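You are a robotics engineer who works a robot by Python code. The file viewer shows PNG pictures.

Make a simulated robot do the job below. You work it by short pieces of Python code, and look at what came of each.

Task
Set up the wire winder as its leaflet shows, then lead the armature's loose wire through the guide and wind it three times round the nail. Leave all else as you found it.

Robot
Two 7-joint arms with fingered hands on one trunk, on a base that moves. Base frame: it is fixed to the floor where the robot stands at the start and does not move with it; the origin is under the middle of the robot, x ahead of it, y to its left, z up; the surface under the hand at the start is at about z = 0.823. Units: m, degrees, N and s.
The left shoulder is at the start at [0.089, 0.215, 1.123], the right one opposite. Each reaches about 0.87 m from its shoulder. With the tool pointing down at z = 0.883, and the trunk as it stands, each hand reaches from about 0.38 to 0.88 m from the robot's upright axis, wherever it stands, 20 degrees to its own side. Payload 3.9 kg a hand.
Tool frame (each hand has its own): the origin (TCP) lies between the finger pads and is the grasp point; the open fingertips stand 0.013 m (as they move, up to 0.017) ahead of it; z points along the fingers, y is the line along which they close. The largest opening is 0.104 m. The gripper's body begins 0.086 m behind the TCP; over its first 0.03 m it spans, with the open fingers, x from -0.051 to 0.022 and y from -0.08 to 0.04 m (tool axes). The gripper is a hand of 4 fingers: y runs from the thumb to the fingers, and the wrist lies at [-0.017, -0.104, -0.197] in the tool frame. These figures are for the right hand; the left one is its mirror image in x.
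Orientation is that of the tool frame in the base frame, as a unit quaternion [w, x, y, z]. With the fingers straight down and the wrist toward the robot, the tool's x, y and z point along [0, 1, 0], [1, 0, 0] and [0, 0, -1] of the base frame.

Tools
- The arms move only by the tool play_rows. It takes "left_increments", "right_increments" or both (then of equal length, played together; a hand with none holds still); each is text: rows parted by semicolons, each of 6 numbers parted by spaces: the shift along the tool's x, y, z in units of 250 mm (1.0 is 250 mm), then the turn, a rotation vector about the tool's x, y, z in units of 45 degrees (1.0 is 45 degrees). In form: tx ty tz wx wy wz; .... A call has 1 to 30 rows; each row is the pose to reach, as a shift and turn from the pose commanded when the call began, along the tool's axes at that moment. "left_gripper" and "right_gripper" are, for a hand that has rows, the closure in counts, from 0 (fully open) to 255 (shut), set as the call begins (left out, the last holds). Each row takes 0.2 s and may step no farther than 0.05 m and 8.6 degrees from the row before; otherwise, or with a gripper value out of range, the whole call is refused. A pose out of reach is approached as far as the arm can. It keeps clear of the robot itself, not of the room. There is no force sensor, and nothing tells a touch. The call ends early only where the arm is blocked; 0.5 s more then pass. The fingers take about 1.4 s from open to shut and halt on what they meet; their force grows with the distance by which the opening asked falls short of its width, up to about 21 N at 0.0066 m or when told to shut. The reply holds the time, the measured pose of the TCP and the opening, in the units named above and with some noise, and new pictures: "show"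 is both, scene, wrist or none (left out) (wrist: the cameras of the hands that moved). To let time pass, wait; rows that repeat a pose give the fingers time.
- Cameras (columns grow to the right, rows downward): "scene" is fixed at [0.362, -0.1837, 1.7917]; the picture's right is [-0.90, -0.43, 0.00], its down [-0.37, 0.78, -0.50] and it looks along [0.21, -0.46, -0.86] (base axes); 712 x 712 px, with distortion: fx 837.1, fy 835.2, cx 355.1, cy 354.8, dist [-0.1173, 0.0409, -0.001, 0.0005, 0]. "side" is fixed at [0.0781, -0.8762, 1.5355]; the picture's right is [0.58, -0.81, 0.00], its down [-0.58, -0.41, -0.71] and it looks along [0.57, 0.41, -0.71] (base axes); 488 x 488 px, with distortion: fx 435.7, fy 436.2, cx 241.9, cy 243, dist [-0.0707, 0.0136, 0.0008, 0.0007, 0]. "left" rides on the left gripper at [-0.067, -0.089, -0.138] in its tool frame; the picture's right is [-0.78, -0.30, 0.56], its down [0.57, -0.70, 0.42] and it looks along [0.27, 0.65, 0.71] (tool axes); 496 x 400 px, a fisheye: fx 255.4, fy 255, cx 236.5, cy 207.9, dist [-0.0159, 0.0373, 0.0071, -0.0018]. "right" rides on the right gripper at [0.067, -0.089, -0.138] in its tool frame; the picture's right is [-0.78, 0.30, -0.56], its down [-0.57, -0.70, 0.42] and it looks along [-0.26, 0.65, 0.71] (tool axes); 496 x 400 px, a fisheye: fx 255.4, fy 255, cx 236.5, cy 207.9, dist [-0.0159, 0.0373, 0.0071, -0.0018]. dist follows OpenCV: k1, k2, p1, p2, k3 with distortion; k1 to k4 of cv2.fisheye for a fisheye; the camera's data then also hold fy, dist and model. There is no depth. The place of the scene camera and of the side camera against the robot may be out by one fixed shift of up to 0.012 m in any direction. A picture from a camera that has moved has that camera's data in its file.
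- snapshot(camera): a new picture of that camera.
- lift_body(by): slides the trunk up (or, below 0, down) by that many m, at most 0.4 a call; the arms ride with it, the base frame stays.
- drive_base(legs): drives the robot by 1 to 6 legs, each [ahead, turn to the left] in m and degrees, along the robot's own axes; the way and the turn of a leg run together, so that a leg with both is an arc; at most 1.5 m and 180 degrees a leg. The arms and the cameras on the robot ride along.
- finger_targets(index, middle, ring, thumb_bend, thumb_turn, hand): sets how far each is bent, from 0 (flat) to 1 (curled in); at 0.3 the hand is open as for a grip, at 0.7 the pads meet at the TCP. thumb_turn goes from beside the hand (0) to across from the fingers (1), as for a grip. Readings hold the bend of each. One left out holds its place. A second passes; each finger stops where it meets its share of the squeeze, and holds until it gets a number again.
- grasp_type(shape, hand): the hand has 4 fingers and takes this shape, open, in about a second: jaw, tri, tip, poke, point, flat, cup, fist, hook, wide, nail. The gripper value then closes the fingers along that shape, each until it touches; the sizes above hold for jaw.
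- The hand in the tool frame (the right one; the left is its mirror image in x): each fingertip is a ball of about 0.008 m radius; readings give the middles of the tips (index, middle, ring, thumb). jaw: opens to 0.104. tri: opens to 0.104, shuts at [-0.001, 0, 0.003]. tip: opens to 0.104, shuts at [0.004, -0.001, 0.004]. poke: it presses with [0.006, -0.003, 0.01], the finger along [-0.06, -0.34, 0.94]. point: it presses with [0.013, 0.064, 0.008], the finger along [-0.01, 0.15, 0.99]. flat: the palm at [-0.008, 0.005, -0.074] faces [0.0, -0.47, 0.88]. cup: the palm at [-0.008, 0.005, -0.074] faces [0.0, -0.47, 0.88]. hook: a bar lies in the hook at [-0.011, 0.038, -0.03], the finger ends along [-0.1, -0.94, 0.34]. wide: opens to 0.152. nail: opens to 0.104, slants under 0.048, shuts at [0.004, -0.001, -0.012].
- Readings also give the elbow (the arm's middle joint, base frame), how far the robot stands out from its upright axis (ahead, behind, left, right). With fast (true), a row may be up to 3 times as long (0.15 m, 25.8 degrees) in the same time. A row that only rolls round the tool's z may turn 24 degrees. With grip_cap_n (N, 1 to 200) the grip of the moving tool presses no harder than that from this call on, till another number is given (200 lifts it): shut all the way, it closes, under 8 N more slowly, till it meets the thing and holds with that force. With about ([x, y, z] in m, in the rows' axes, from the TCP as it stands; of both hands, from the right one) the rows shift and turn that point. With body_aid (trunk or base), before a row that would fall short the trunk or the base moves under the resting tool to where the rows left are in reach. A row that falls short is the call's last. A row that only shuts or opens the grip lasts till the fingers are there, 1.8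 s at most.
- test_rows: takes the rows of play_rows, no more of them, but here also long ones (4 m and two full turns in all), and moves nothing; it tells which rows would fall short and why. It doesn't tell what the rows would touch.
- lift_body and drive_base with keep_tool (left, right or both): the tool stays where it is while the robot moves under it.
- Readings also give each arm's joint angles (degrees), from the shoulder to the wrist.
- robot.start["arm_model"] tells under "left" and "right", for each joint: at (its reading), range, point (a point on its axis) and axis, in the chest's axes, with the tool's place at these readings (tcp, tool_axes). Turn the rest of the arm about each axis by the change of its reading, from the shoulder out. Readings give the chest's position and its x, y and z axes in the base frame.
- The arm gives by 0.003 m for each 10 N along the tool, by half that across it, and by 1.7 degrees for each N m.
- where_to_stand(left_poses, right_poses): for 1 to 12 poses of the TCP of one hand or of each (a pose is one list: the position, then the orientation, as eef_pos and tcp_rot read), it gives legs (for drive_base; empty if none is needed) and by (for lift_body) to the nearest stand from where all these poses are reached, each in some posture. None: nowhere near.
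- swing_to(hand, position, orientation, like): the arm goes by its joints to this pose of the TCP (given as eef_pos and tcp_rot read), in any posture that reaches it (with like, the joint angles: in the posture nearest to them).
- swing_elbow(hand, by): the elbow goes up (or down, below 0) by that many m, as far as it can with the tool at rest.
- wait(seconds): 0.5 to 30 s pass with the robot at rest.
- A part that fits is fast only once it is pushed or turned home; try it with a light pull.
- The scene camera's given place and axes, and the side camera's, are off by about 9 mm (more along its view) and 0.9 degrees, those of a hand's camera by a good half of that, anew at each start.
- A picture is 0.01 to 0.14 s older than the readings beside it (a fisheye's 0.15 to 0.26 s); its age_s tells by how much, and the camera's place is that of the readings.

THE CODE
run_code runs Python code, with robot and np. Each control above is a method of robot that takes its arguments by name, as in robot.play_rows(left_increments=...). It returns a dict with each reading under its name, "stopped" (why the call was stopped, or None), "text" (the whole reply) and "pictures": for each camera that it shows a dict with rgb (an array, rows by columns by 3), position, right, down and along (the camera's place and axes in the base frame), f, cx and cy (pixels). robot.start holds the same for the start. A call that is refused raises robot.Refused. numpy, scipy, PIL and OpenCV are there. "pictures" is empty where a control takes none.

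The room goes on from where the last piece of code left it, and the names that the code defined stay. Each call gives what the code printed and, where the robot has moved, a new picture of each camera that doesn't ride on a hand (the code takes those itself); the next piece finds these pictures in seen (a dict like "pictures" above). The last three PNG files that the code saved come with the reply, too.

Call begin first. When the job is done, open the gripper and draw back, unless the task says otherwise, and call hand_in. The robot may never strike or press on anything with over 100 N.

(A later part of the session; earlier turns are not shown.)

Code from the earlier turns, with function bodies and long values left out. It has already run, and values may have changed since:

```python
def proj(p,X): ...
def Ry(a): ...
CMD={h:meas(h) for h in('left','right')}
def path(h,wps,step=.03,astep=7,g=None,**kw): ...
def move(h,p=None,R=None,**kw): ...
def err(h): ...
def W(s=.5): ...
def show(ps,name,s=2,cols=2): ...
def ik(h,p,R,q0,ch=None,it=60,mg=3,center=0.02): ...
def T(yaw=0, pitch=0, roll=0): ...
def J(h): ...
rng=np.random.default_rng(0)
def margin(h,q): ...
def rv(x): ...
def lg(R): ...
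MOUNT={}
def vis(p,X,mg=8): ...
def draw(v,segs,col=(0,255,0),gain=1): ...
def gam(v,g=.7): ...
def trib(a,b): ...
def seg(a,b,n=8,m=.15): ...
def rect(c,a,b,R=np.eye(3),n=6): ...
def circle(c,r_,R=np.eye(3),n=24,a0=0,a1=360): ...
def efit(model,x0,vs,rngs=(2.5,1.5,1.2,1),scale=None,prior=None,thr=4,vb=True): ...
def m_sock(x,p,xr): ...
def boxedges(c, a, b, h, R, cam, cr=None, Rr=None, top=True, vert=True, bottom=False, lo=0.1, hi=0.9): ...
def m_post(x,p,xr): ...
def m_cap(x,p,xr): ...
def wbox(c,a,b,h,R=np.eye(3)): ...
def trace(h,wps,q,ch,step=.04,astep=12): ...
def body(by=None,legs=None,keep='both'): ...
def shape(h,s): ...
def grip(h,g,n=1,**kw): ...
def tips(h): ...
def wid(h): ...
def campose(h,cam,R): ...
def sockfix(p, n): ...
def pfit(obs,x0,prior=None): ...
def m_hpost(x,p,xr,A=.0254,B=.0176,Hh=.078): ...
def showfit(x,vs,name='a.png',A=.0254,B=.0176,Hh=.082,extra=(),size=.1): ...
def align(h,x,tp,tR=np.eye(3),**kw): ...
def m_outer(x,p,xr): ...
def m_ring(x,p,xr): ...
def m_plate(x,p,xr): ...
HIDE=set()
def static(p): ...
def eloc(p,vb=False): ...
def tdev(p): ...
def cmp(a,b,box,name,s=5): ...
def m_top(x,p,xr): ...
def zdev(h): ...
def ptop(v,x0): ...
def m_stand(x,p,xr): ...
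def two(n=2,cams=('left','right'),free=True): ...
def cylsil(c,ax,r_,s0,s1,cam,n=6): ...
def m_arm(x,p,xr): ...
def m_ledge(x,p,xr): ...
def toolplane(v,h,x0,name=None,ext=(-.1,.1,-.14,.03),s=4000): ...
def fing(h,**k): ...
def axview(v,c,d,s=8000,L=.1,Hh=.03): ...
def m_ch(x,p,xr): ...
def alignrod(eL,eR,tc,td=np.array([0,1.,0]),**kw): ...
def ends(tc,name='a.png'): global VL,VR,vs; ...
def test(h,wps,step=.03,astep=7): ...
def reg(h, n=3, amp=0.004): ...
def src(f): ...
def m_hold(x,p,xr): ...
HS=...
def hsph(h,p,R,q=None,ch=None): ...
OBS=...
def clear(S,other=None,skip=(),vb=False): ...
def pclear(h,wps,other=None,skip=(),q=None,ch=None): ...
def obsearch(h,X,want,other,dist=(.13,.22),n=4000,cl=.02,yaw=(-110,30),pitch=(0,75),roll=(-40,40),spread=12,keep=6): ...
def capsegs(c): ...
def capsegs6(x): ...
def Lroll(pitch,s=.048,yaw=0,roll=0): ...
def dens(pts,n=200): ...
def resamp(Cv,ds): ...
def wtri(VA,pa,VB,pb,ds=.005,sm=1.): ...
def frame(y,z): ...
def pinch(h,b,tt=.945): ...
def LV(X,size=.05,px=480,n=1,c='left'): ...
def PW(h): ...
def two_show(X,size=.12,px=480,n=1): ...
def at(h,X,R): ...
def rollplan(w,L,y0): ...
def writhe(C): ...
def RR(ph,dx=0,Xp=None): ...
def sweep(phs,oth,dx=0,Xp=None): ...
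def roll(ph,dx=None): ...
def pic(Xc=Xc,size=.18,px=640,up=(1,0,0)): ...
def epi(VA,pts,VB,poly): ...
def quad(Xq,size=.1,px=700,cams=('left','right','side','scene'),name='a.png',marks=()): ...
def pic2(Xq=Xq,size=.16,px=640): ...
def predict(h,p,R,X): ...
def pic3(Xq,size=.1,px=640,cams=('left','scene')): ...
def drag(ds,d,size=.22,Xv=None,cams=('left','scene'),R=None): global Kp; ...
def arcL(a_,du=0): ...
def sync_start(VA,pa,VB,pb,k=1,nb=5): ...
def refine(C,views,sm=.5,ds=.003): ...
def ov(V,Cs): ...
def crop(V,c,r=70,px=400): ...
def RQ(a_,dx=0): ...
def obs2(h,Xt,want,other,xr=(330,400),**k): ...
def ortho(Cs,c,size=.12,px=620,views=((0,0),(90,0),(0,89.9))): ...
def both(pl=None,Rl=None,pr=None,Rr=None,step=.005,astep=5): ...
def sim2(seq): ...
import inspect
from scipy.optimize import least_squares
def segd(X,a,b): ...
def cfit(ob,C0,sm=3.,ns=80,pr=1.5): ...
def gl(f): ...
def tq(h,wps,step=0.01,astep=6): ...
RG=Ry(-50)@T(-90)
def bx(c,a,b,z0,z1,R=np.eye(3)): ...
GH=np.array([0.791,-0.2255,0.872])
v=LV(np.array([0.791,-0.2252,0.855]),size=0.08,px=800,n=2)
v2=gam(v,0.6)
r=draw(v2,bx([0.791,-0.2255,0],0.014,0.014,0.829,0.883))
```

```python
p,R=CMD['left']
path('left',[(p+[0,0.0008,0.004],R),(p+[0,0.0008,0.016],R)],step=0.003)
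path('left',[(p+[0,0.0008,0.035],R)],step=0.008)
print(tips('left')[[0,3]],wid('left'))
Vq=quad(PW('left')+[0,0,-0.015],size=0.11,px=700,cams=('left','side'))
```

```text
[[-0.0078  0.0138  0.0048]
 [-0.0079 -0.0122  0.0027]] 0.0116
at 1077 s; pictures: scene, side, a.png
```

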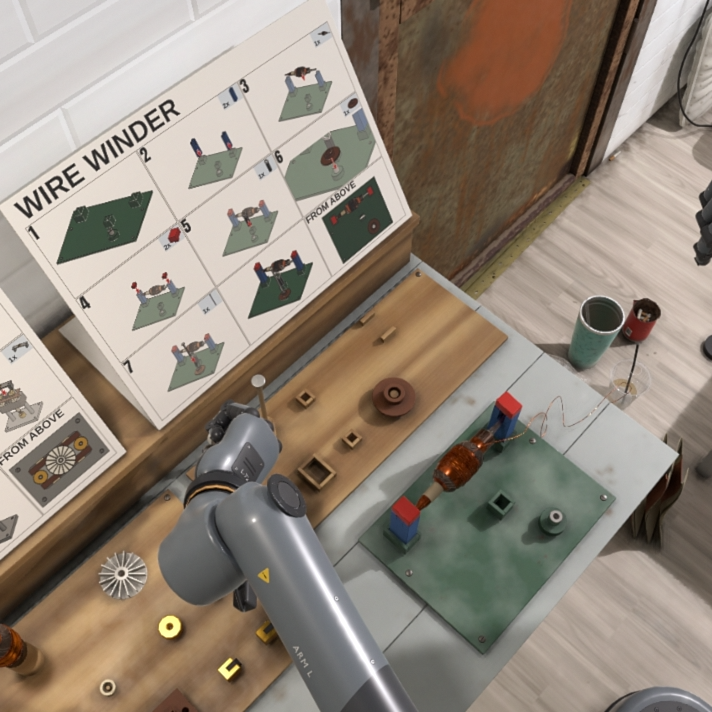

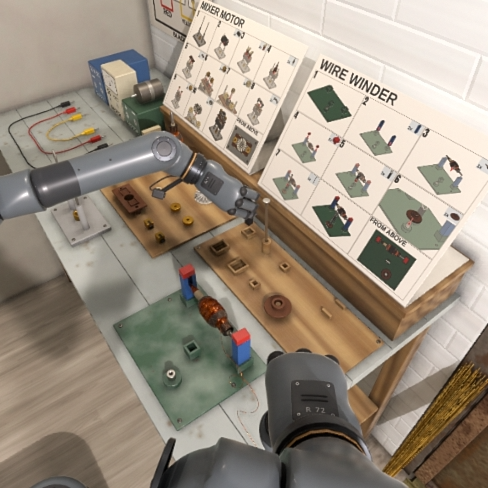

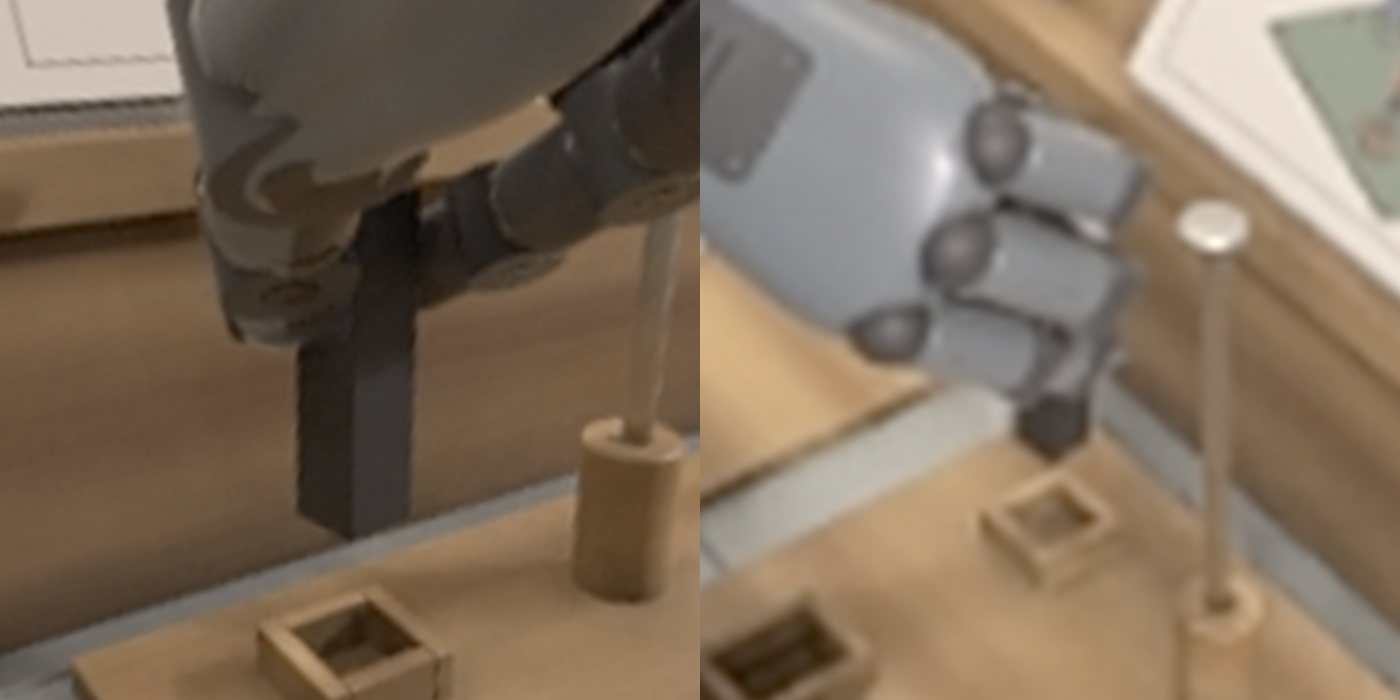

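```python
GS=np.array([0.5261,-0.4138,0.870])
w_=[at('left',np.array([0.765,-0.222,0.98]),RG),at('left',np.array([0.54,-0.28,1.0]),RG),at('left',GS+[0,0,0.10],RG),at('left',GS+[0,0,0.035],RG)]
OBS.pop('guide')
print(pclear('left',w_[1:],other=hsph('right',*CMD['right'])),tq('left',w_,step=0.03))
path('left',w_,step=0.02)
SL=hsph('left',*at('left',GS,RG))
for want in (np.array([-0.5,-0.8,0.3]),-np.array([-0.5,-0.8,0.3])):
    r=obs2('right',np.array([0.5261,-0.4138,0.85]),want/np.linalg.norm(want),SL,dist=(0.14,0.2),n=3000,yaw=(0,130),pitch=(0,80),roll=(-50,50),cl=0.01)
    print(r)
```

```text
(np.float64(-0.001), 'nail', 'margin', 12, 'err', np.float64(0.0), array([ 19.,  32., -49., 119.,  15., -47., -39.])) every row is in reach
[]
[]
at 1083 s; pictures: scene, side
```

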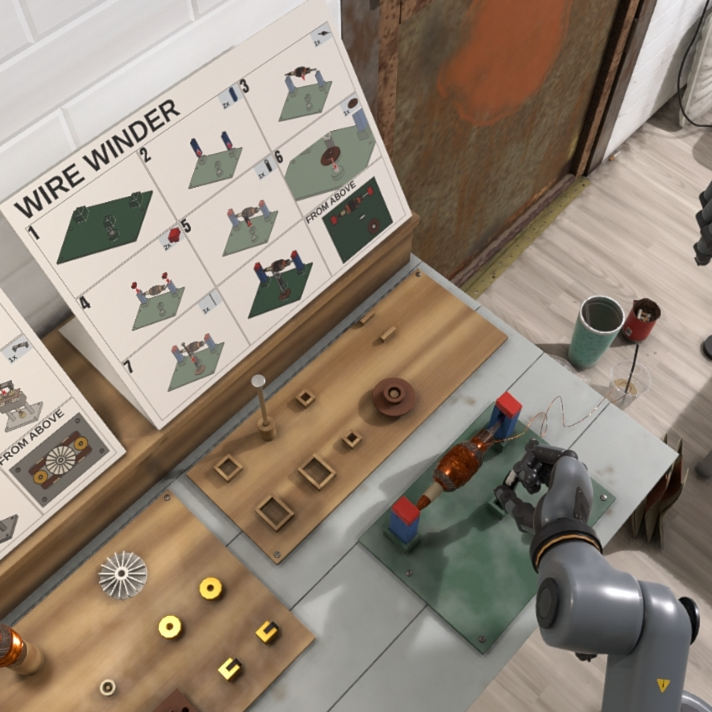

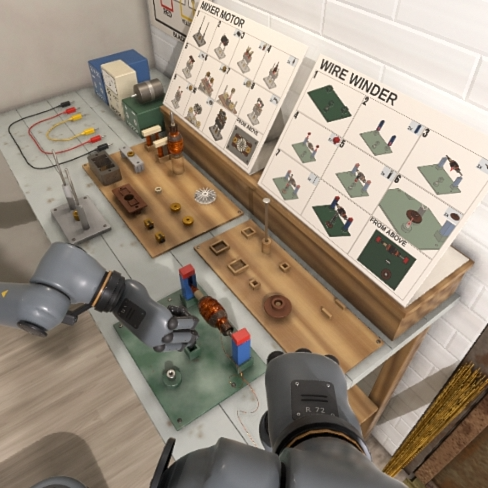

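```python
Sx=hsph('right',*CMD['right']);print(type(Sx),[np.array(s).shape for s in Sx] if isinstance(Sx,(tuple,list)) else Sx.shape)
print(HS if not isinstance(HS,dict) else HS.keys())
print(MOUNT.keys() if isinstance(MOUNT,dict) else MOUNT)
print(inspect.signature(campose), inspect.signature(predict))
print(campose('right',*CMD['right']))
```

```text
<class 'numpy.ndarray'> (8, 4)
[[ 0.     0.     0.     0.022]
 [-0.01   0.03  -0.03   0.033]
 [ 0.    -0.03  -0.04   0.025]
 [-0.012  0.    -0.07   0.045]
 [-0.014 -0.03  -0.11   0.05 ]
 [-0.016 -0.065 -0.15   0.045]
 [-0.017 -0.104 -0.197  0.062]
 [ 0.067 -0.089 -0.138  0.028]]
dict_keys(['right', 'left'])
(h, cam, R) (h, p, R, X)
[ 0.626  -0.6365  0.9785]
at 1083 s; pictures: none, as the robot has not moved
```

```python
CO={'right':np.array([0.067,-0.089,-0.138]),'left':np.array([-0.067,-0.089,-0.138])}
def vsearch(h,Xt,head,elev,dist,other,n=4000,cl=0.008,yaw=None,pitch=(-10,90),roll=(-60,60),sp=(12,8),keep=5,skip=(),mg=70,q0=None,los=0.012):
    # head: viewing heading (deg), elev: camera elevation above the target
    if yaw is None: yaw=(-20,140) if h=='right' else (-140,20)
    out=[]
    for i in range(n):
        hd=np.radians(head+rng.uniform(-sp[0],sp[0]));el=np.radians(elev+rng.uniform(-sp[1],sp[1]));d_=rng.uniform(*dist)
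        C=Xt+d_*np.array([-np.cos(hd)*np.cos(el),-np.sin(hd)*np.cos(el),np.sin(el)])
        a=(rng.uniform(*yaw),rng.uniform(*pitch),rng.uniform(*roll));R=T(*a);p=C-R@CO[h]
        u=np.array(predict(h,p,R,Xt))
        if not(mg<u[0]<496-mg and mg<u[1]<400-mg): continue
        hs=HS.copy()
        if h=='left': hs[:,0]*=-1
        Sp=p+hs[:7,:3]@R.T
        if (segd(Sp[:4],C,Xt)-hs[:4,3]).min()<los: continue
        S8=np.c_[p+hs[:,:3]@R.T,hs[:,3]]
        c=clear(S8,other,skip)
        if c[0]<cl: continue
        out.append((d_,a,p,R,u))
    out.sort(key=lambda o:o[0]);res=[]
    for d_,a,p,R,u in out[:60]:
        q,e=ik(h,p,R,J(h) if q0 is None else q0,it=80)
        if e>1e-3 or margin(h,q)<8: continue
        c=clear(hsph(h,p,R,q),other,skip)
        if c[0]<cl: continue
        res.append((p,R));print(len(res)-1,round(d_,3),np.round(a),np.round(p,3),np.round(u),np.round(q),round(c[0],3),c[1])
        if len(res)>=keep: break
    if not res: print('none',len(out))
    return res
XS=np.array([0.5261,-0.4138,0.85])
VP=vsearch('right',XS,65,18,(0.12,0.2),SL,n=8000)
```

```text
0 0.174 [113.  55. -39.] [ 0.566 -0.414  0.959] [ 77. 307.] [ 22.  16.  -4.  86. 111. -71. -97.] 0.01 postR
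1 0.176 [ 97.  45. -52.] [ 0.572 -0.447  0.951] [ 70. 236.] [   7.   25.  -13.  109.  101.  -38. -101.] 0.012 postR
2 0.188 [103.  56. -54.] [ 0.559 -0.467  0.949] [ 74. 254.] [   4.   13.   -0.  103.  110.  -55. -108.] 0.009 postR
3 0.192 [108.  65. -53.] [ 0.541 -0.456  0.971] [ 71. 324.] [   4.    9.    3.  102.  114.  -61. -104.] 0.015 other
4 0.193 [ 93.  63. -35.] [ 0.561 -0.453  0.966] [ 71. 314.] [  9.  13.  -0.  99. 110. -58. -93.] 0.02 other
at 1083 s; pictures: none, as the robot has not moved
```

```python
for hd,el in ((45,20),(60,30),(85,25),(40,32)):
    print(hd,el)
    VP=vsearch('right',XS,hd,el,(0.11,0.2),SL,n=8000,pitch=(-40,90),roll=(-80,60),mg=55,keep=3,cl=0.012)
```

```text
45 20
0 0.137 [ 65.  33. -72.] [ 0.596 -0.511  0.955] [64. 59.] [ -8.  -4. -19. 102. -41.   0. -19.] 0.013 postR
1 0.173 [ 61.  19. -70.] [ 0.569 -0.502  0.974] [73. 84.] [  1.  23. -36. 112. -49. -31.   5.] 0.016 other
2 0.174 [ 88.  27. -74.] [ 0.587 -0.489  0.966] [79. 96.] [  2.  32. -31. 113.  19.  -2. -50.] 0.015 postR
60 30
0 0.146 [ 67.  23. -60.] [ 0.629 -0.497  0.95 ] [55. 57.] [  9.  22. -31. 105. -15. -23. -15.] 0.014 postR
1 0.165 [ 84.  22. -76.] [ 0.59  -0.476  0.985] [58. 82.] [  2.  24. -31. 113.  -5.  -9. -38.] 0.021 other
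2 0.178 [ 86.  31. -51.] [ 0.629 -0.481  0.947] [ 58. 111.] [ 20.  43. -34. 108.  65. -14. -60.] 0.012 postR
85 25
0 0.151 [-11.  86. -54.] [ 0.498 -0.701  1.001] [154.  65.] [   1.   12.  -20.   87. -114.  -87.   96.] 0.012 bench
1 0.178 [  7.  84. -67.] [ 0.535 -0.726  1.015] [211. 149.] [   1.   11.  -13.   87. -117.  -74.  100.] 0.017 wire
2 0.182 [129.  17. -67.] [ 0.591 -0.415  0.967] [ 83. 141.] [  24.   24.  -14.   95.  102.  -64. -125.] 0.02 other
40 32
0 0.154 [ 44.  24. -62.] [ 0.577 -0.531  0.958] [55. 59.] [  8.  28. -41. 109. -52. -49.  24.] 0.02 other
1 0.165 [ 57.  20. -63.] [ 0.587 -0.516  0.957] [80. 66.] [  5.  25. -36. 110. -40. -35.   5.] 0.017 postR
2 0.17 [ 66.  23. -63.] [ 0.579 -0.483  0.968] [ 56. 129.] [  2.  22. -34. 113. -30. -26.  -7.] 0.015 other
at 1083 s; pictures: none, as the robot has not moved
```

```python
Rv=T(57,20,-60); pv=np.array([0.580,-0.52,0.962])
w_=[(np.array([0.54,-0.62,1.05]),T(55,20,-30)),(pv+[0,-0.02,0.03],Rv),(pv,Rv)]
SLn=hsph('left',*CMD['left'])
print(pclear('right',w_,other=SLn),pclear('right',w_,other=SL),tq('right',w_,step=0.03),predict('right',pv,Rv,XS))
if 'every' in tq('right',w_,step=0.03):
    path('right',w_,step=0.02)
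Vq=quad(np.array([0.5261,-0.4138,0.86]),size=0.08,px=800,cams=('left','right'))
print(J('right'))
```

```text
(np.float64(0.011), 'other', 'margin', 9, 'err', np.float64(0.0), array([  6.,  30., -37., 114., -33., -37.,   6.])) (np.float64(0.024), 'postR', 'margin', 9, 'err', np.float64(0.0), array([  6.,  30., -37., 114., -33., -37.,   6.])) every row is in reach [73.3547 79.6889]
[2.1, 21.7, -32.6, 114.4, -30.8, -35.1, -6.0]
at 1086 s; pictures: scene, side, a.png
```

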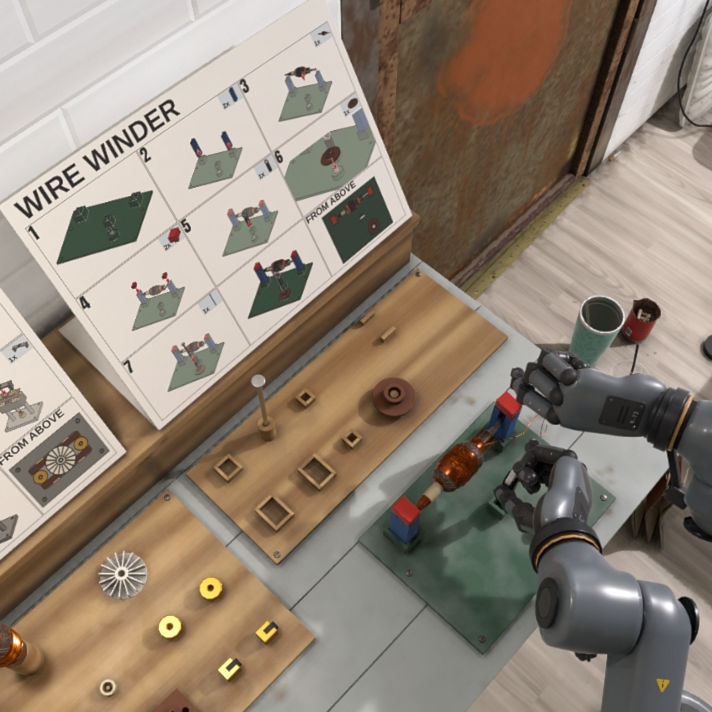

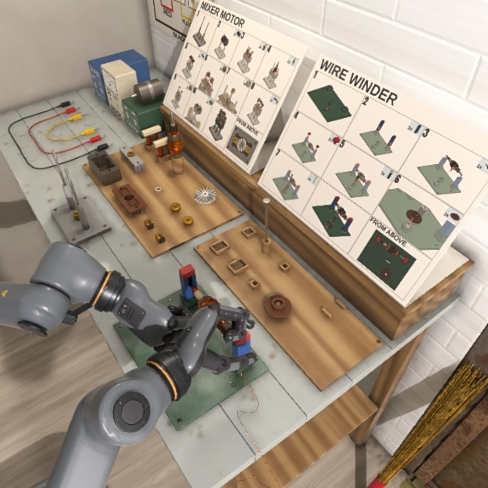

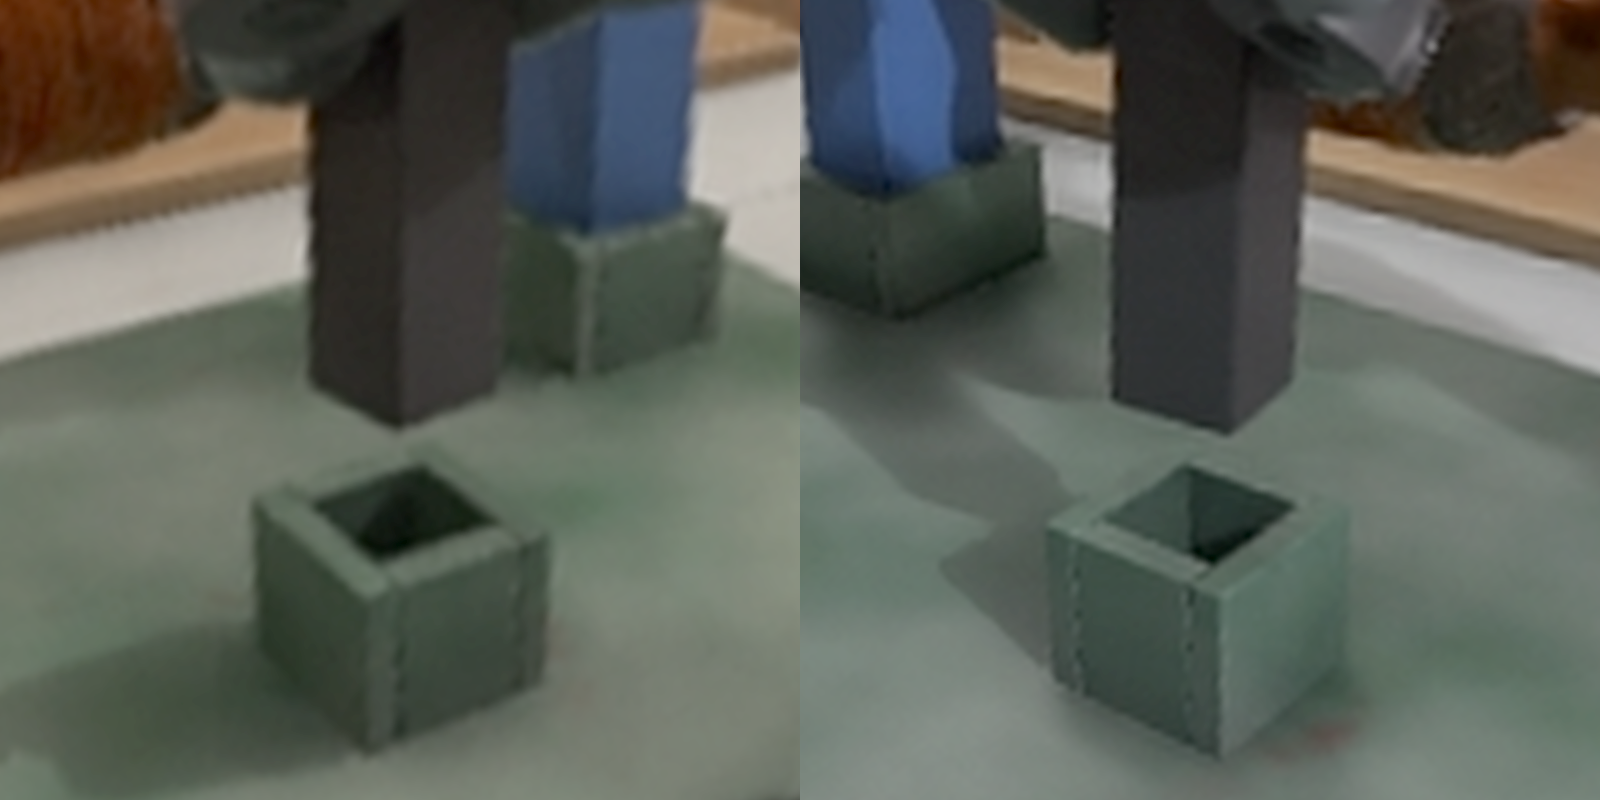

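```python
SG=np.array([0.5261,-0.4138,0.847])
CN={'FL':(-1,1),'FR':(-1,-1),'BL':(1,1),'BR':(1,-1)}
def stemfit(views,x0=None,wd=None):
    # views: (v, sock_in{}, sock_out{}, bottom{}, edges{k:[pts]})
    def P(x,k,z): return SG+x[:3]*1e-3+rv(x[3:6])@np.array([CN[k][0]*x[6]/2e3,CN[k][1]*x[6]/2e3,z])
    def res(x):
        r=[]
        for i,(v,si,so,bo,ed) in enumerate(views):
            o=x[9+2*i:11+2*i]
            for k,u in si.items(): r+=list(np.array(proj(v,SG+[CN[k][0]*x[7]/2e3,CN[k][1]*x[7]/2e3,0]))+o-u)
            for k,u in so.items(): r+=list(np.array(proj(v,SG+[CN[k][0]*x[8]/2e3,CN[k][1]*x[8]/2e3,0]))+o-u)
            for k,u in bo.items(): r+=list(np.array(proj(v,P(x,k,0)))+o-u)
            for k,us in ed.items():
                a=np.array(proj(v,P(x,k,0)))+o;b=np.array(proj(v,P(x,k,0.04)))+o;n=np.array([-(b-a)[1],(b-a)[0]]);n/=np.linalg.norm(n)
                r+=[(np.array(u)-a)@n for u in us]
        if wd: r.append(30*(x[6]-wd))
        return np.array(r)
    x=np.r_[0,0,15,0,0,0,14,14.7,22.7,np.zeros(2*len(views))].astype(float)
    o=least_squares(res,x);print('pos mm',o.x[:3].round(2),'rot',o.x[3:6].round(1),'w',o.x[6:9].round(2),'off',o.x[9:].round(0),'rms',np.sqrt(np.mean(o.fun**2)).round(1))
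    return o.x
print(rv([0,0,10]))
xs=stemfit([(Vq[0],{'BL':(311,502),'BR':(420,464),'FR':(500,520),'FL':(380,560)},{'BL':(255,498),'FL':(370,595),'FR':(550,535)},{'BL':(310,383),'FL':(401,430),'FR':(499,388)},{'BL':[(309,110)],'FL':[(402,10)],'FR':[(510,10)]}),
 (Vq[1],{'BL':(387,463),'FL':(300,520),'FR':(412,568),'BR':(497,505)},{'FL':(248,524),'FR':(422,598),'BR':(550,508)},{'FL':(312,397),'FR':(430,436),'BR':(495,378)},{'FL':[(313,60)],'FR':[(445,60)],'BR':[(507,110)]})])
```

```text
[[-0.8391  0.544   0.    ]
 [-0.544  -0.8391  0.    ]
 [ 0.      0.      1.    ]]
pos mm [ 0.12 -0.44 14.56] rot [0.  0.  0.2] w [13.25 14.29 22.13] off [3. 2. 0. 3.] rms 2.1
at 1086 s; pictures: none, as the robot has not moved
```

```python
print(np.degrees(xs[3:6]))
def fixpose(h,c,Rc_,ct,Rt_=np.eye(3),**kw):
    # move hand so that the held part (centre c, orientation Rc_) gets to ct, Rt_
    p,R=CMD[h];D=Rt_@Rc_.T
    move(h,ct+D@(p-c),D@R,**kw)
fixpose('left',SG+xs[:3]*1e-3,rv(xs[3:6]),SG+[0,0,0.004],step=0.003,astep=3)
W(0.5)
Vq=quad(np.array([0.5261,-0.4138,0.858]),size=0.06,px=800,cams=('left','right'))
```

```text
[1.0805 0.8566 8.801 ]
at 1088 s; pictures: scene, side, a.png
```

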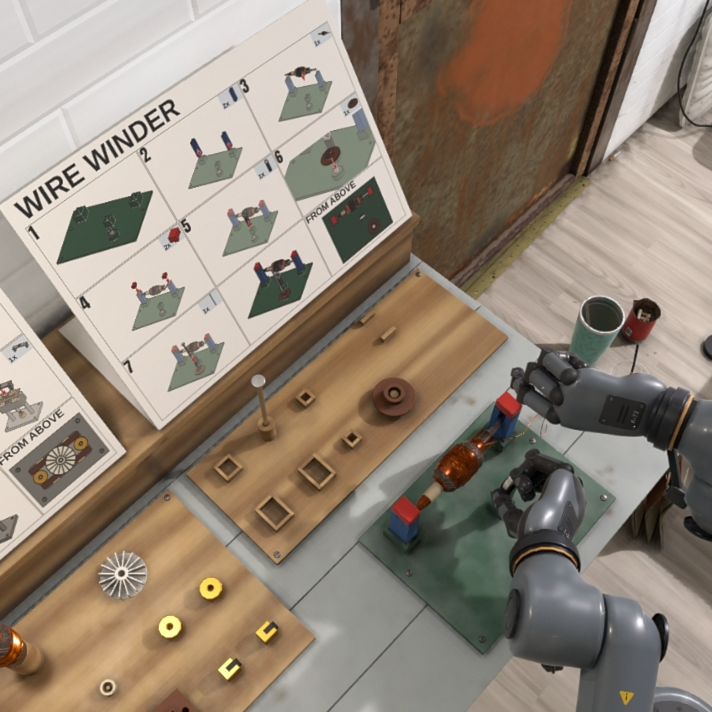

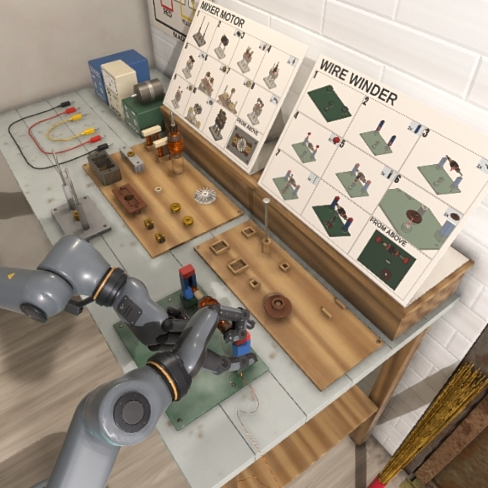

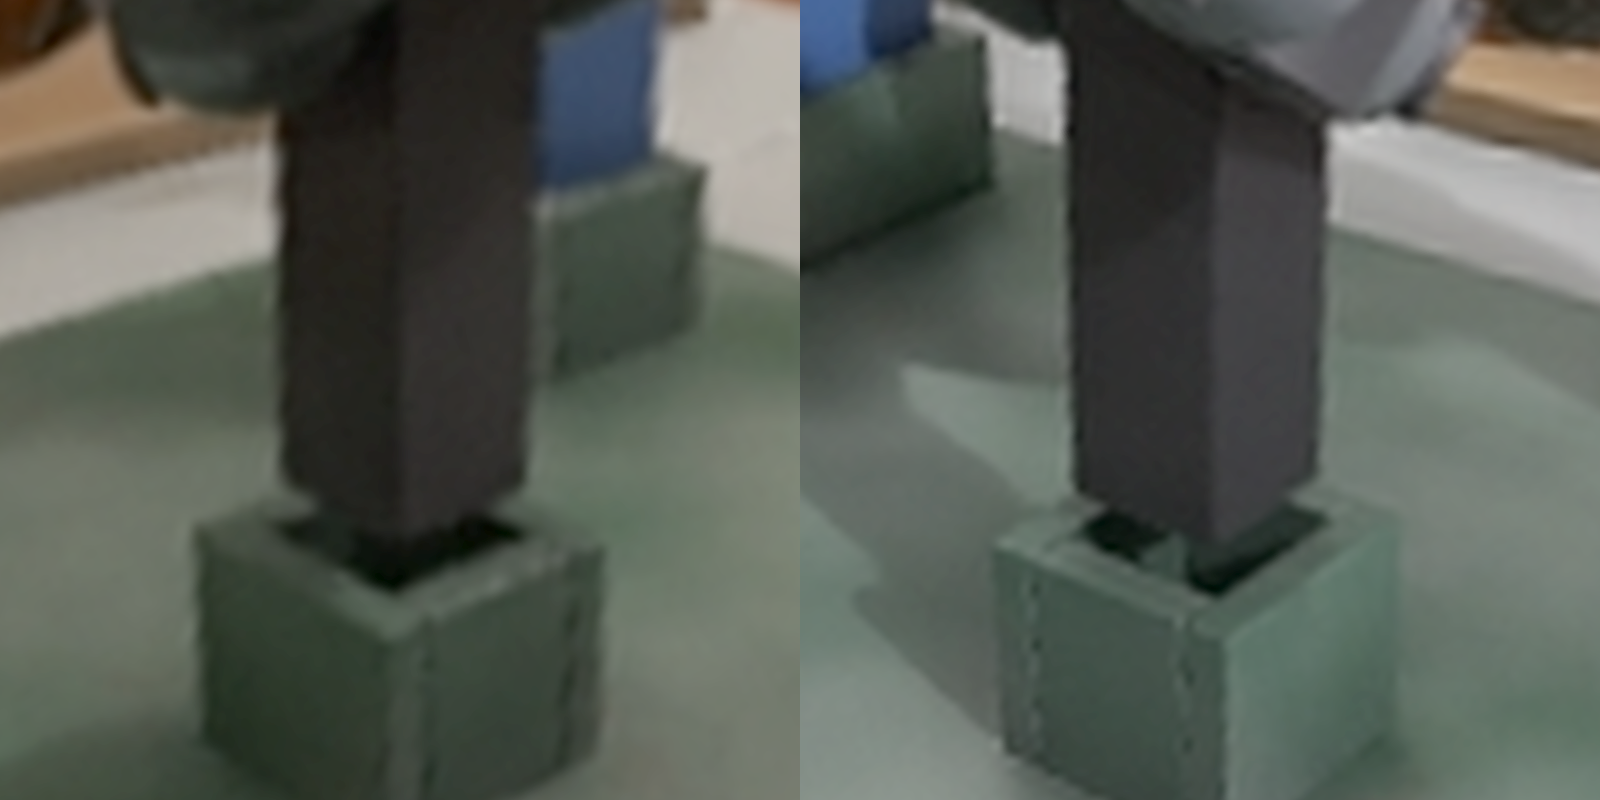

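```python
p,R=CMD['left']
p=p+np.array([0.00035,0.0003,0])
path('left',[(p,R),(p+[0,0,-0.008],R)],step=0.001)
print(err('left'),tips('left')[[0,3]])
Vq=quad(np.array([0.5261,-0.4138,0.858]),size=0.06,px=700,cams=('left','right'))
```

```text
(array([-0. , -0.1, -1.8]), array([ 0.05, -0.01,  0.2 ])) [[-0.0078  0.0138  0.0048]
 [-0.0093 -0.0123  0.0024]]
at 1090 s; pictures: scene, side, a.png
```

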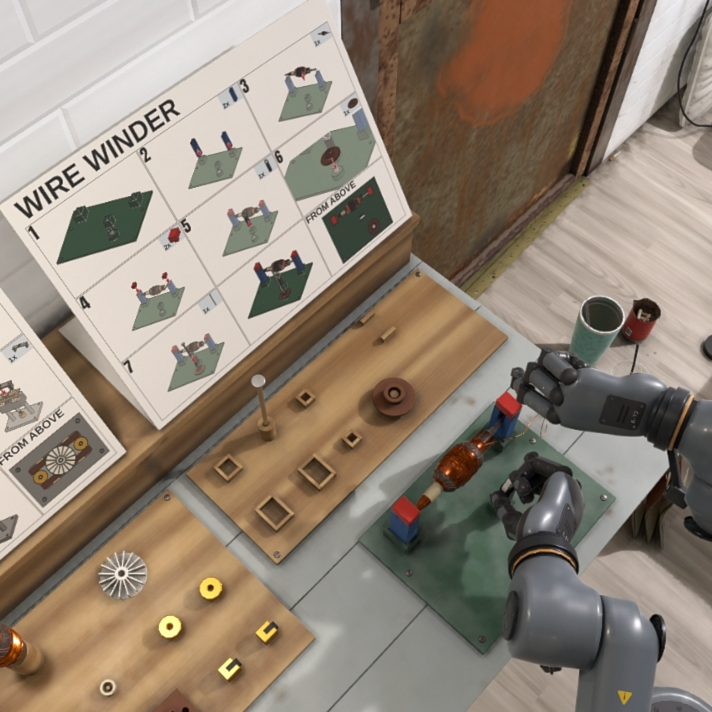

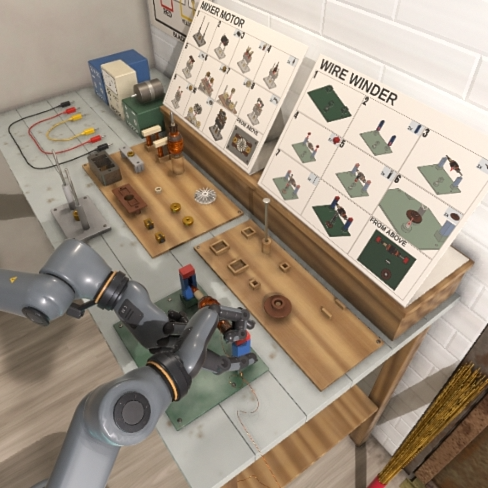

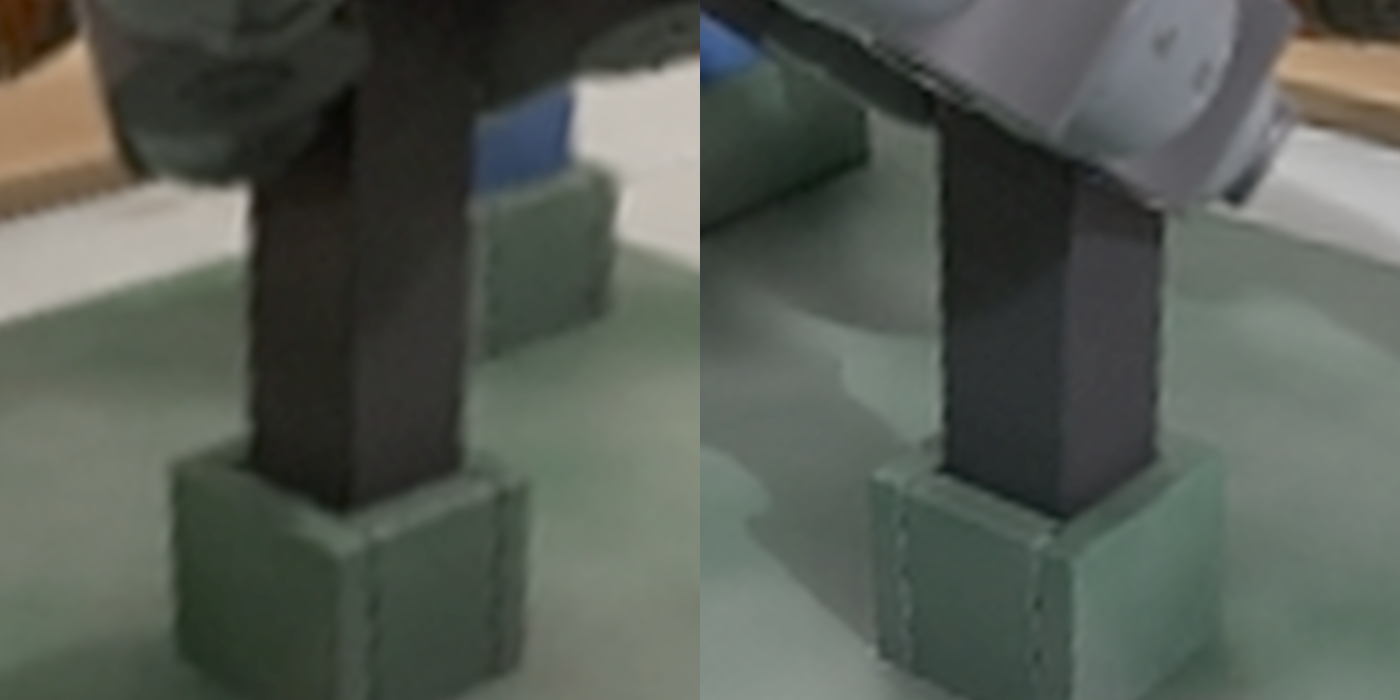

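```python
for dz in (0.006,0.006,0.002,0.002,0.002):
    p,R=CMD['left']
    path('left',[(p+[0,0,-dz],R)],step=0.0015)
    print(PW('left'),err('left'),tips('left')[[0,3]].ravel())
Vq=quad(np.array([0.5261,-0.4138,0.865]),size=0.08,px=700,cams=('left','right'))
```

```text
[ 0.5258 -0.4122  0.8804] (array([ 0.5, -0.3, -1.5]), array([-0.05, -0.02,  0.16])) [-0.0078  0.0138  0.0048 -0.0093 -0.0123  0.0024]
[ 0.5258 -0.4122  0.8744] (array([-0.4,  1. , -1.6]), array([-0.01,  0.09,  0.04])) [-0.0078  0.0138  0.0048 -0.0093 -0.0123  0.0024]
[ 0.5258 -0.4122  0.8724] (array([ 0.2,  0. , -1. ]), array([-0.01,  0.09,  0.04])) [-0.0078  0.0138  0.0048 -0.0093 -0.0123  0.0024]
[ 0.5258 -0.4122  0.8704] (array([ 0.3, -0.9, -0.7]), array([0.04, 0.09, 0.19])) [-0.0078  0.0138  0.0048 -0.0074 -0.012   0.003 ]
[ 0.5258 -0.4122  0.8684] (array([ 0.9, -0.6, -0.5]), array([-0.1 , -0.07,  0.23])) [-0.0078  0.0138  0.0048 -0.0074 -0.012   0.003 ]
at 1094 s; pictures: scene, side, a.png
```

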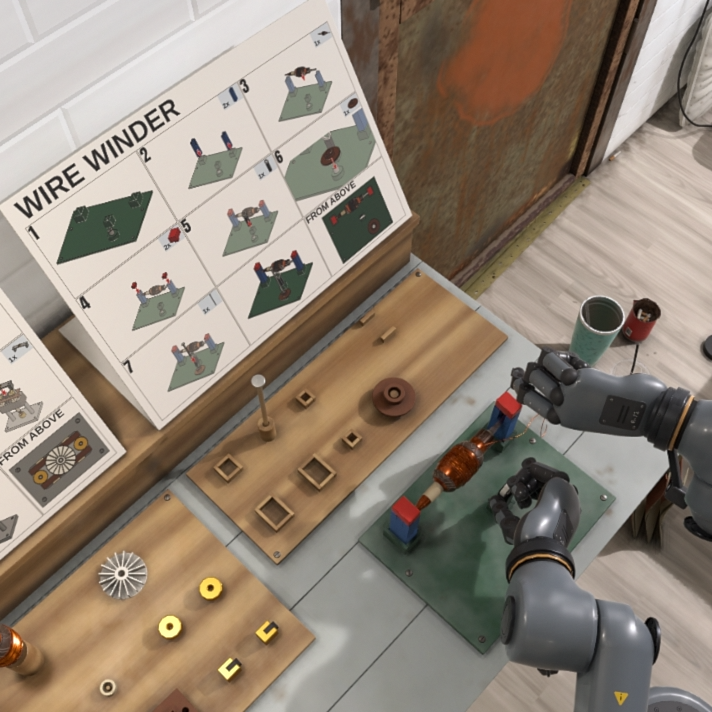

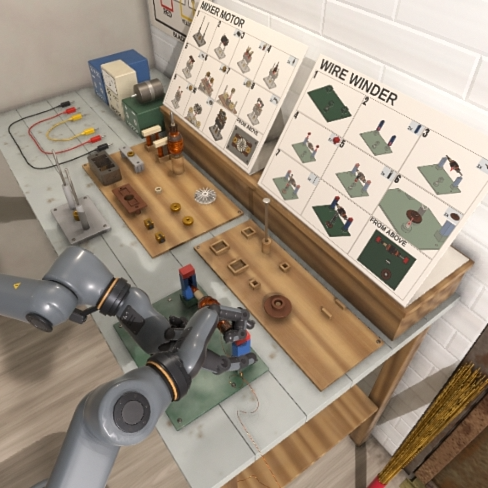

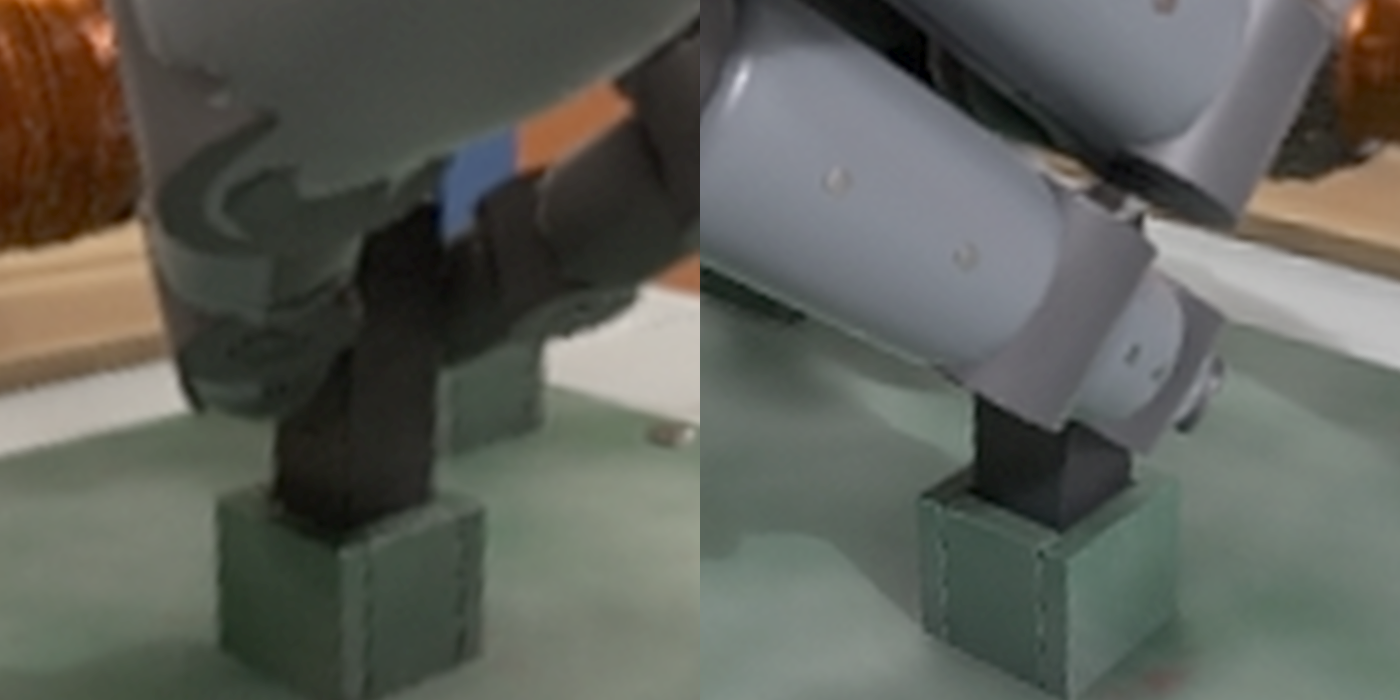

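```python
pinch('left',.65);pinch('left',.59)
p,R=CMD['left']
path('left',[(p-R[:,2]*0.03,R),(p-R[:,2]*0.06+np.array([-0.02,0.02,0.0]),R)],step=0.01)
Vq=quad(np.array([0.5261,-0.4138,0.872]),size=0.1,px=800,cams=('left','right'))
ims=[]
for v in Vq:
    v2=gam(v,0.7)
    r=draw(v2,bx([0.5261,-0.4138,0],0.0135,0.0135,0.847,0.881)+[circle(np.array([0.5261,-0.4138,0.8935]),rr,Ry(90)) for rr in (0.007,0.013)])
    ims.append(r if r is not None else v2)
show(ims,'a.png',s=1,cols=2)
```

```text
pinch 0.65 [-0.0078  0.0141  0.0042] [-0.0065 -0.0165  0.0035] [0.64, 0.93, 0.95, 0.65, 0.97]
pinch 0.59 [-0.0092  0.0222  0.0036] [-0.0072 -0.0241  0.0033] [0.59, 0.93, 0.95, 0.6, 0.96]
at 1099 s; pictures: scene, side, a.png
```

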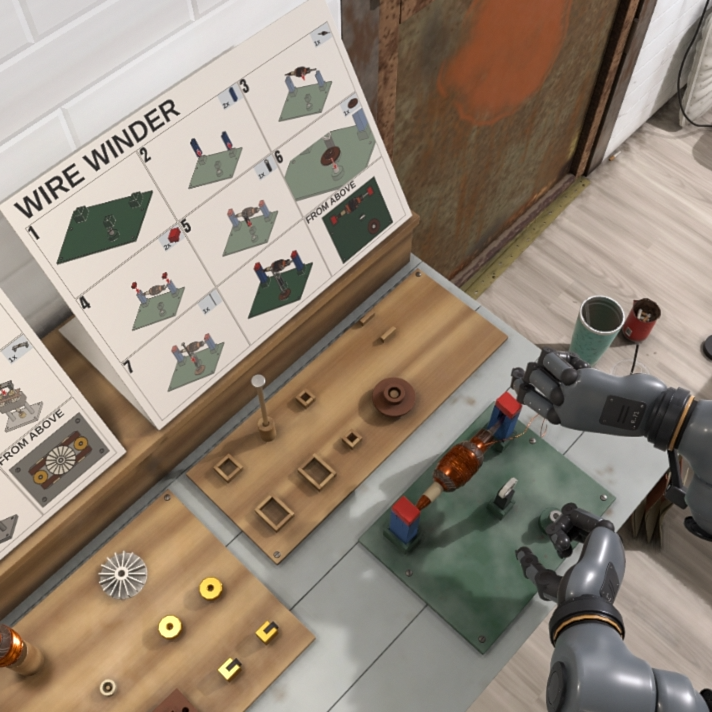

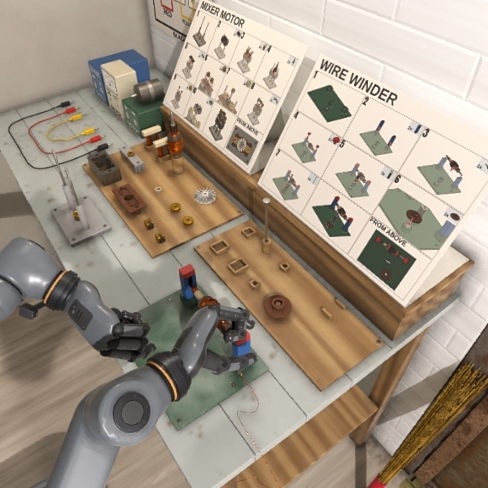

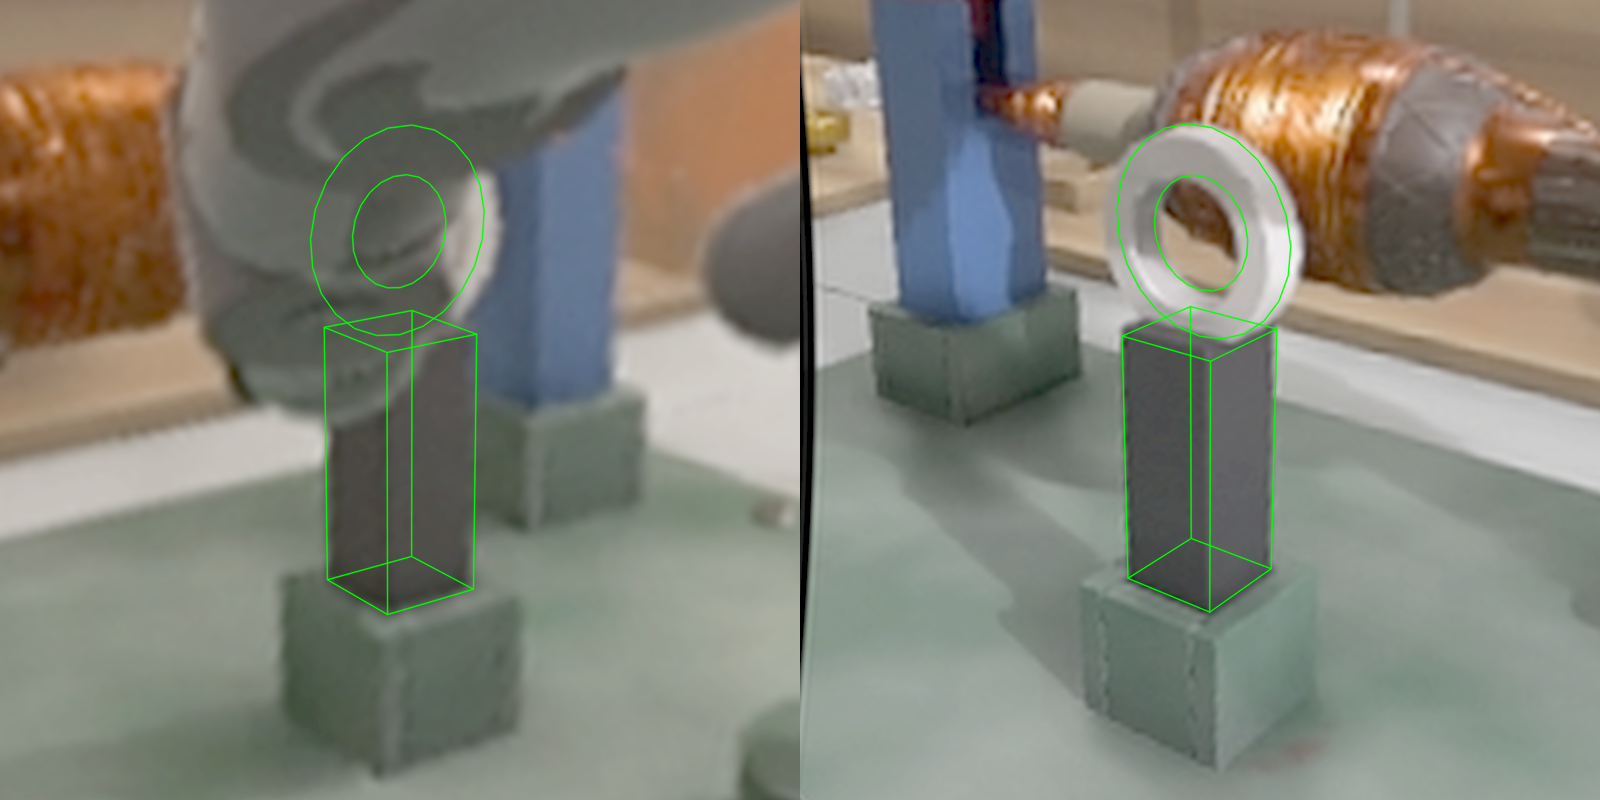

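```python
OBS['guide']=([0.5261,-0.4138,0.83],[0.5261,-0.4138,0.894],0.014)
try: HIDE.add('sockG')
except Exception as e: print(type(HIDE)); HIDE.append('sockG')
DH=np.array([0.7113,-0.4304,0.8423])
p,R=CMD['left']
path('left',[(p+[-0.01,0.03,0.06],R),(np.array([0.50,-0.25,1.05]),R)],step=0.03)
RD_=T(60,0,0)
w_=[(pv+[0,-0.02,0.06],T(55,20,-30)),(np.array([0.66,-0.47,1.02]),T(60,5,-5)),(DH+[0,0,0.09],RD_)]
print(pclear('right',w_,other=hsph('left',*CMD['left'])),tq('right',w_,step=0.03))
SR=hsph('right',DH+[0,0,0.0],RD_)
VP=vsearch('left',DH,-70,15,(0.12,0.2),SR,n=8000,pitch=(-20,90),roll=(-60,80),mg=55,keep=4,cl=0.012)
```

```text
(np.float64(0.039), 'postR', 'margin', 18, 'err', np.float64(0.0), array([ 68.,  23., -48.,  52.,  79., -61., -29.])) every row is in reach
0 0.171 [-98.  33.  73.] [ 0.788 -0.365  0.963] [425.  94.] [  43.    5.    6.   56.   97.  -43. -141.] 0.016 nail
1 0.189 [-112.   35.   74.] [ 0.761 -0.37   0.96 ] [417. 149.] [  46.    6.   12.   48.  100.  -60. -145.] 0.018 other
2 0.192 [-108.   31.   70.] [ 0.766 -0.373  0.961] [412. 143.] [  45.   11.   -1.   53.  104.  -52. -139.] 0.015 other
at 1101 s; pictures: scene, side
```

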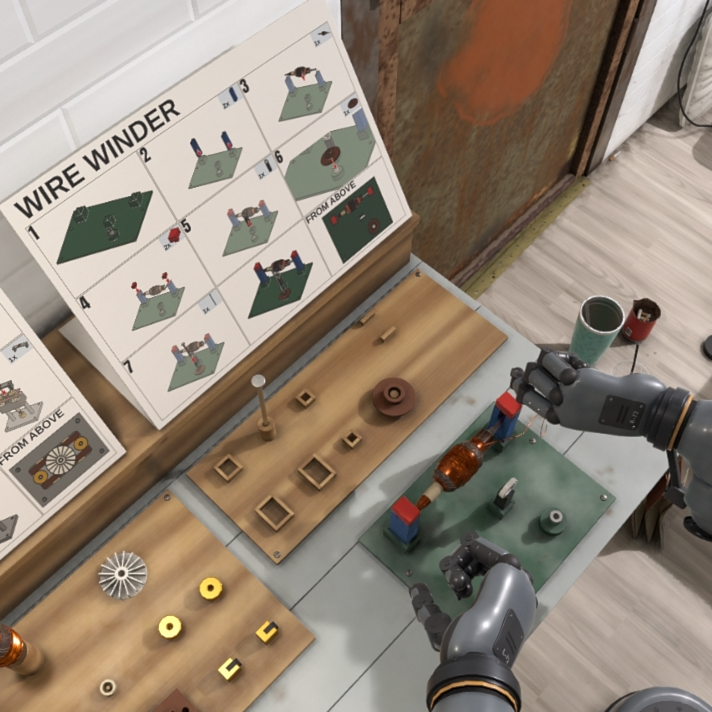

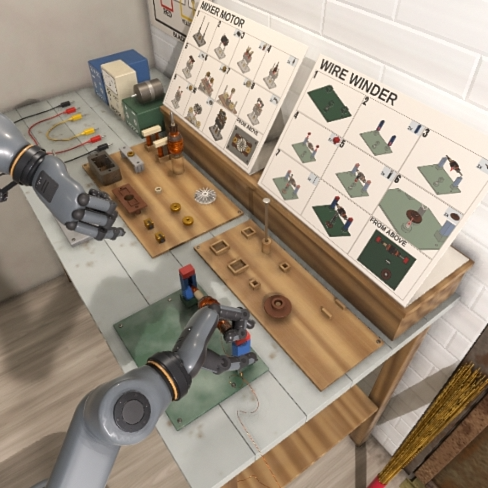

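```python
SLn=hsph('left',*CMD['left'])
VP=vsearch('right',DH,70,15,(0.10,0.2),SLn,n=10000,pitch=(-20,90),roll=(-80,60),mg=55,keep=5,cl=0.015,sp=(25,6))
```

```text
0 0.11 [ 99.   4. -67.] [ 0.785 -0.402  0.892] [161. 168.] [ 59.  22. -74.  41.  10.  20. -14.] 0.017 postR
1 0.11 [118. -16. -80.] [ 0.773 -0.377  0.895] [202. 134.] [ 63.  16. -85.  25.   7.  39. -31.] 0.02 bench
2 0.12 [122.  16. -79.] [ 0.735 -0.382  0.946] [ 65. 217.] [ 55.  21. -64.  34.  -0.  54. -13.] 0.023 bench
3 0.121 [ 97.   6. -59.] [ 0.779 -0.409  0.879] [171. 186.] [ 66.  25. -91.  44.  28.  20.  -9.] 0.018 postR
4 0.125 [129.  15. -59.] [ 0.7   -0.358  0.891] [138. 320.] [  71.   12. -130.   18.   48.   68.   -1.] 0.021 bench
at 1101 s; pictures: none, as the robot has not moved
```

```python
VP=vsearch('right',DH,65,25,(0.13,0.19),SLn,n=10000,yaw=(40,110),pitch=(0,60),roll=(-60,10),mg=55,keep=8,cl=0.02,sp=(20,5))
```

```text
0 0.131 [ 88.  40. -50.] [ 0.793 -0.439  0.925] [ 65. 209.] [ 62.  20. -82.  28.  35.  42.   9.] 0.02 leaf
1 0.132 [ 99.  24. -55.] [ 0.784 -0.419  0.909] [108. 186.] [ 67.  18. -99.  23.  36.  45.   7.] 0.02 leaf
2 0.133 [100.   9. -54.] [ 0.788 -0.42   0.884] [159. 158.] [  70.   15. -112.   19.   34.   40.    8.] 0.028 leaf
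3 0.134 [100.  10. -57.] [ 0.795 -0.43   0.885] [167. 137.] [  71.   14. -123.   19.   53.   42.    0.] 0.021 ledge
4 0.135 [100.  38. -58.] [ 0.774 -0.425  0.934] [ 70. 228.] [ 59.  22. -75.  31.  23.  47.   7.] 0.025 postR
at 1101 s; pictures: none, as the robot has not moved
```

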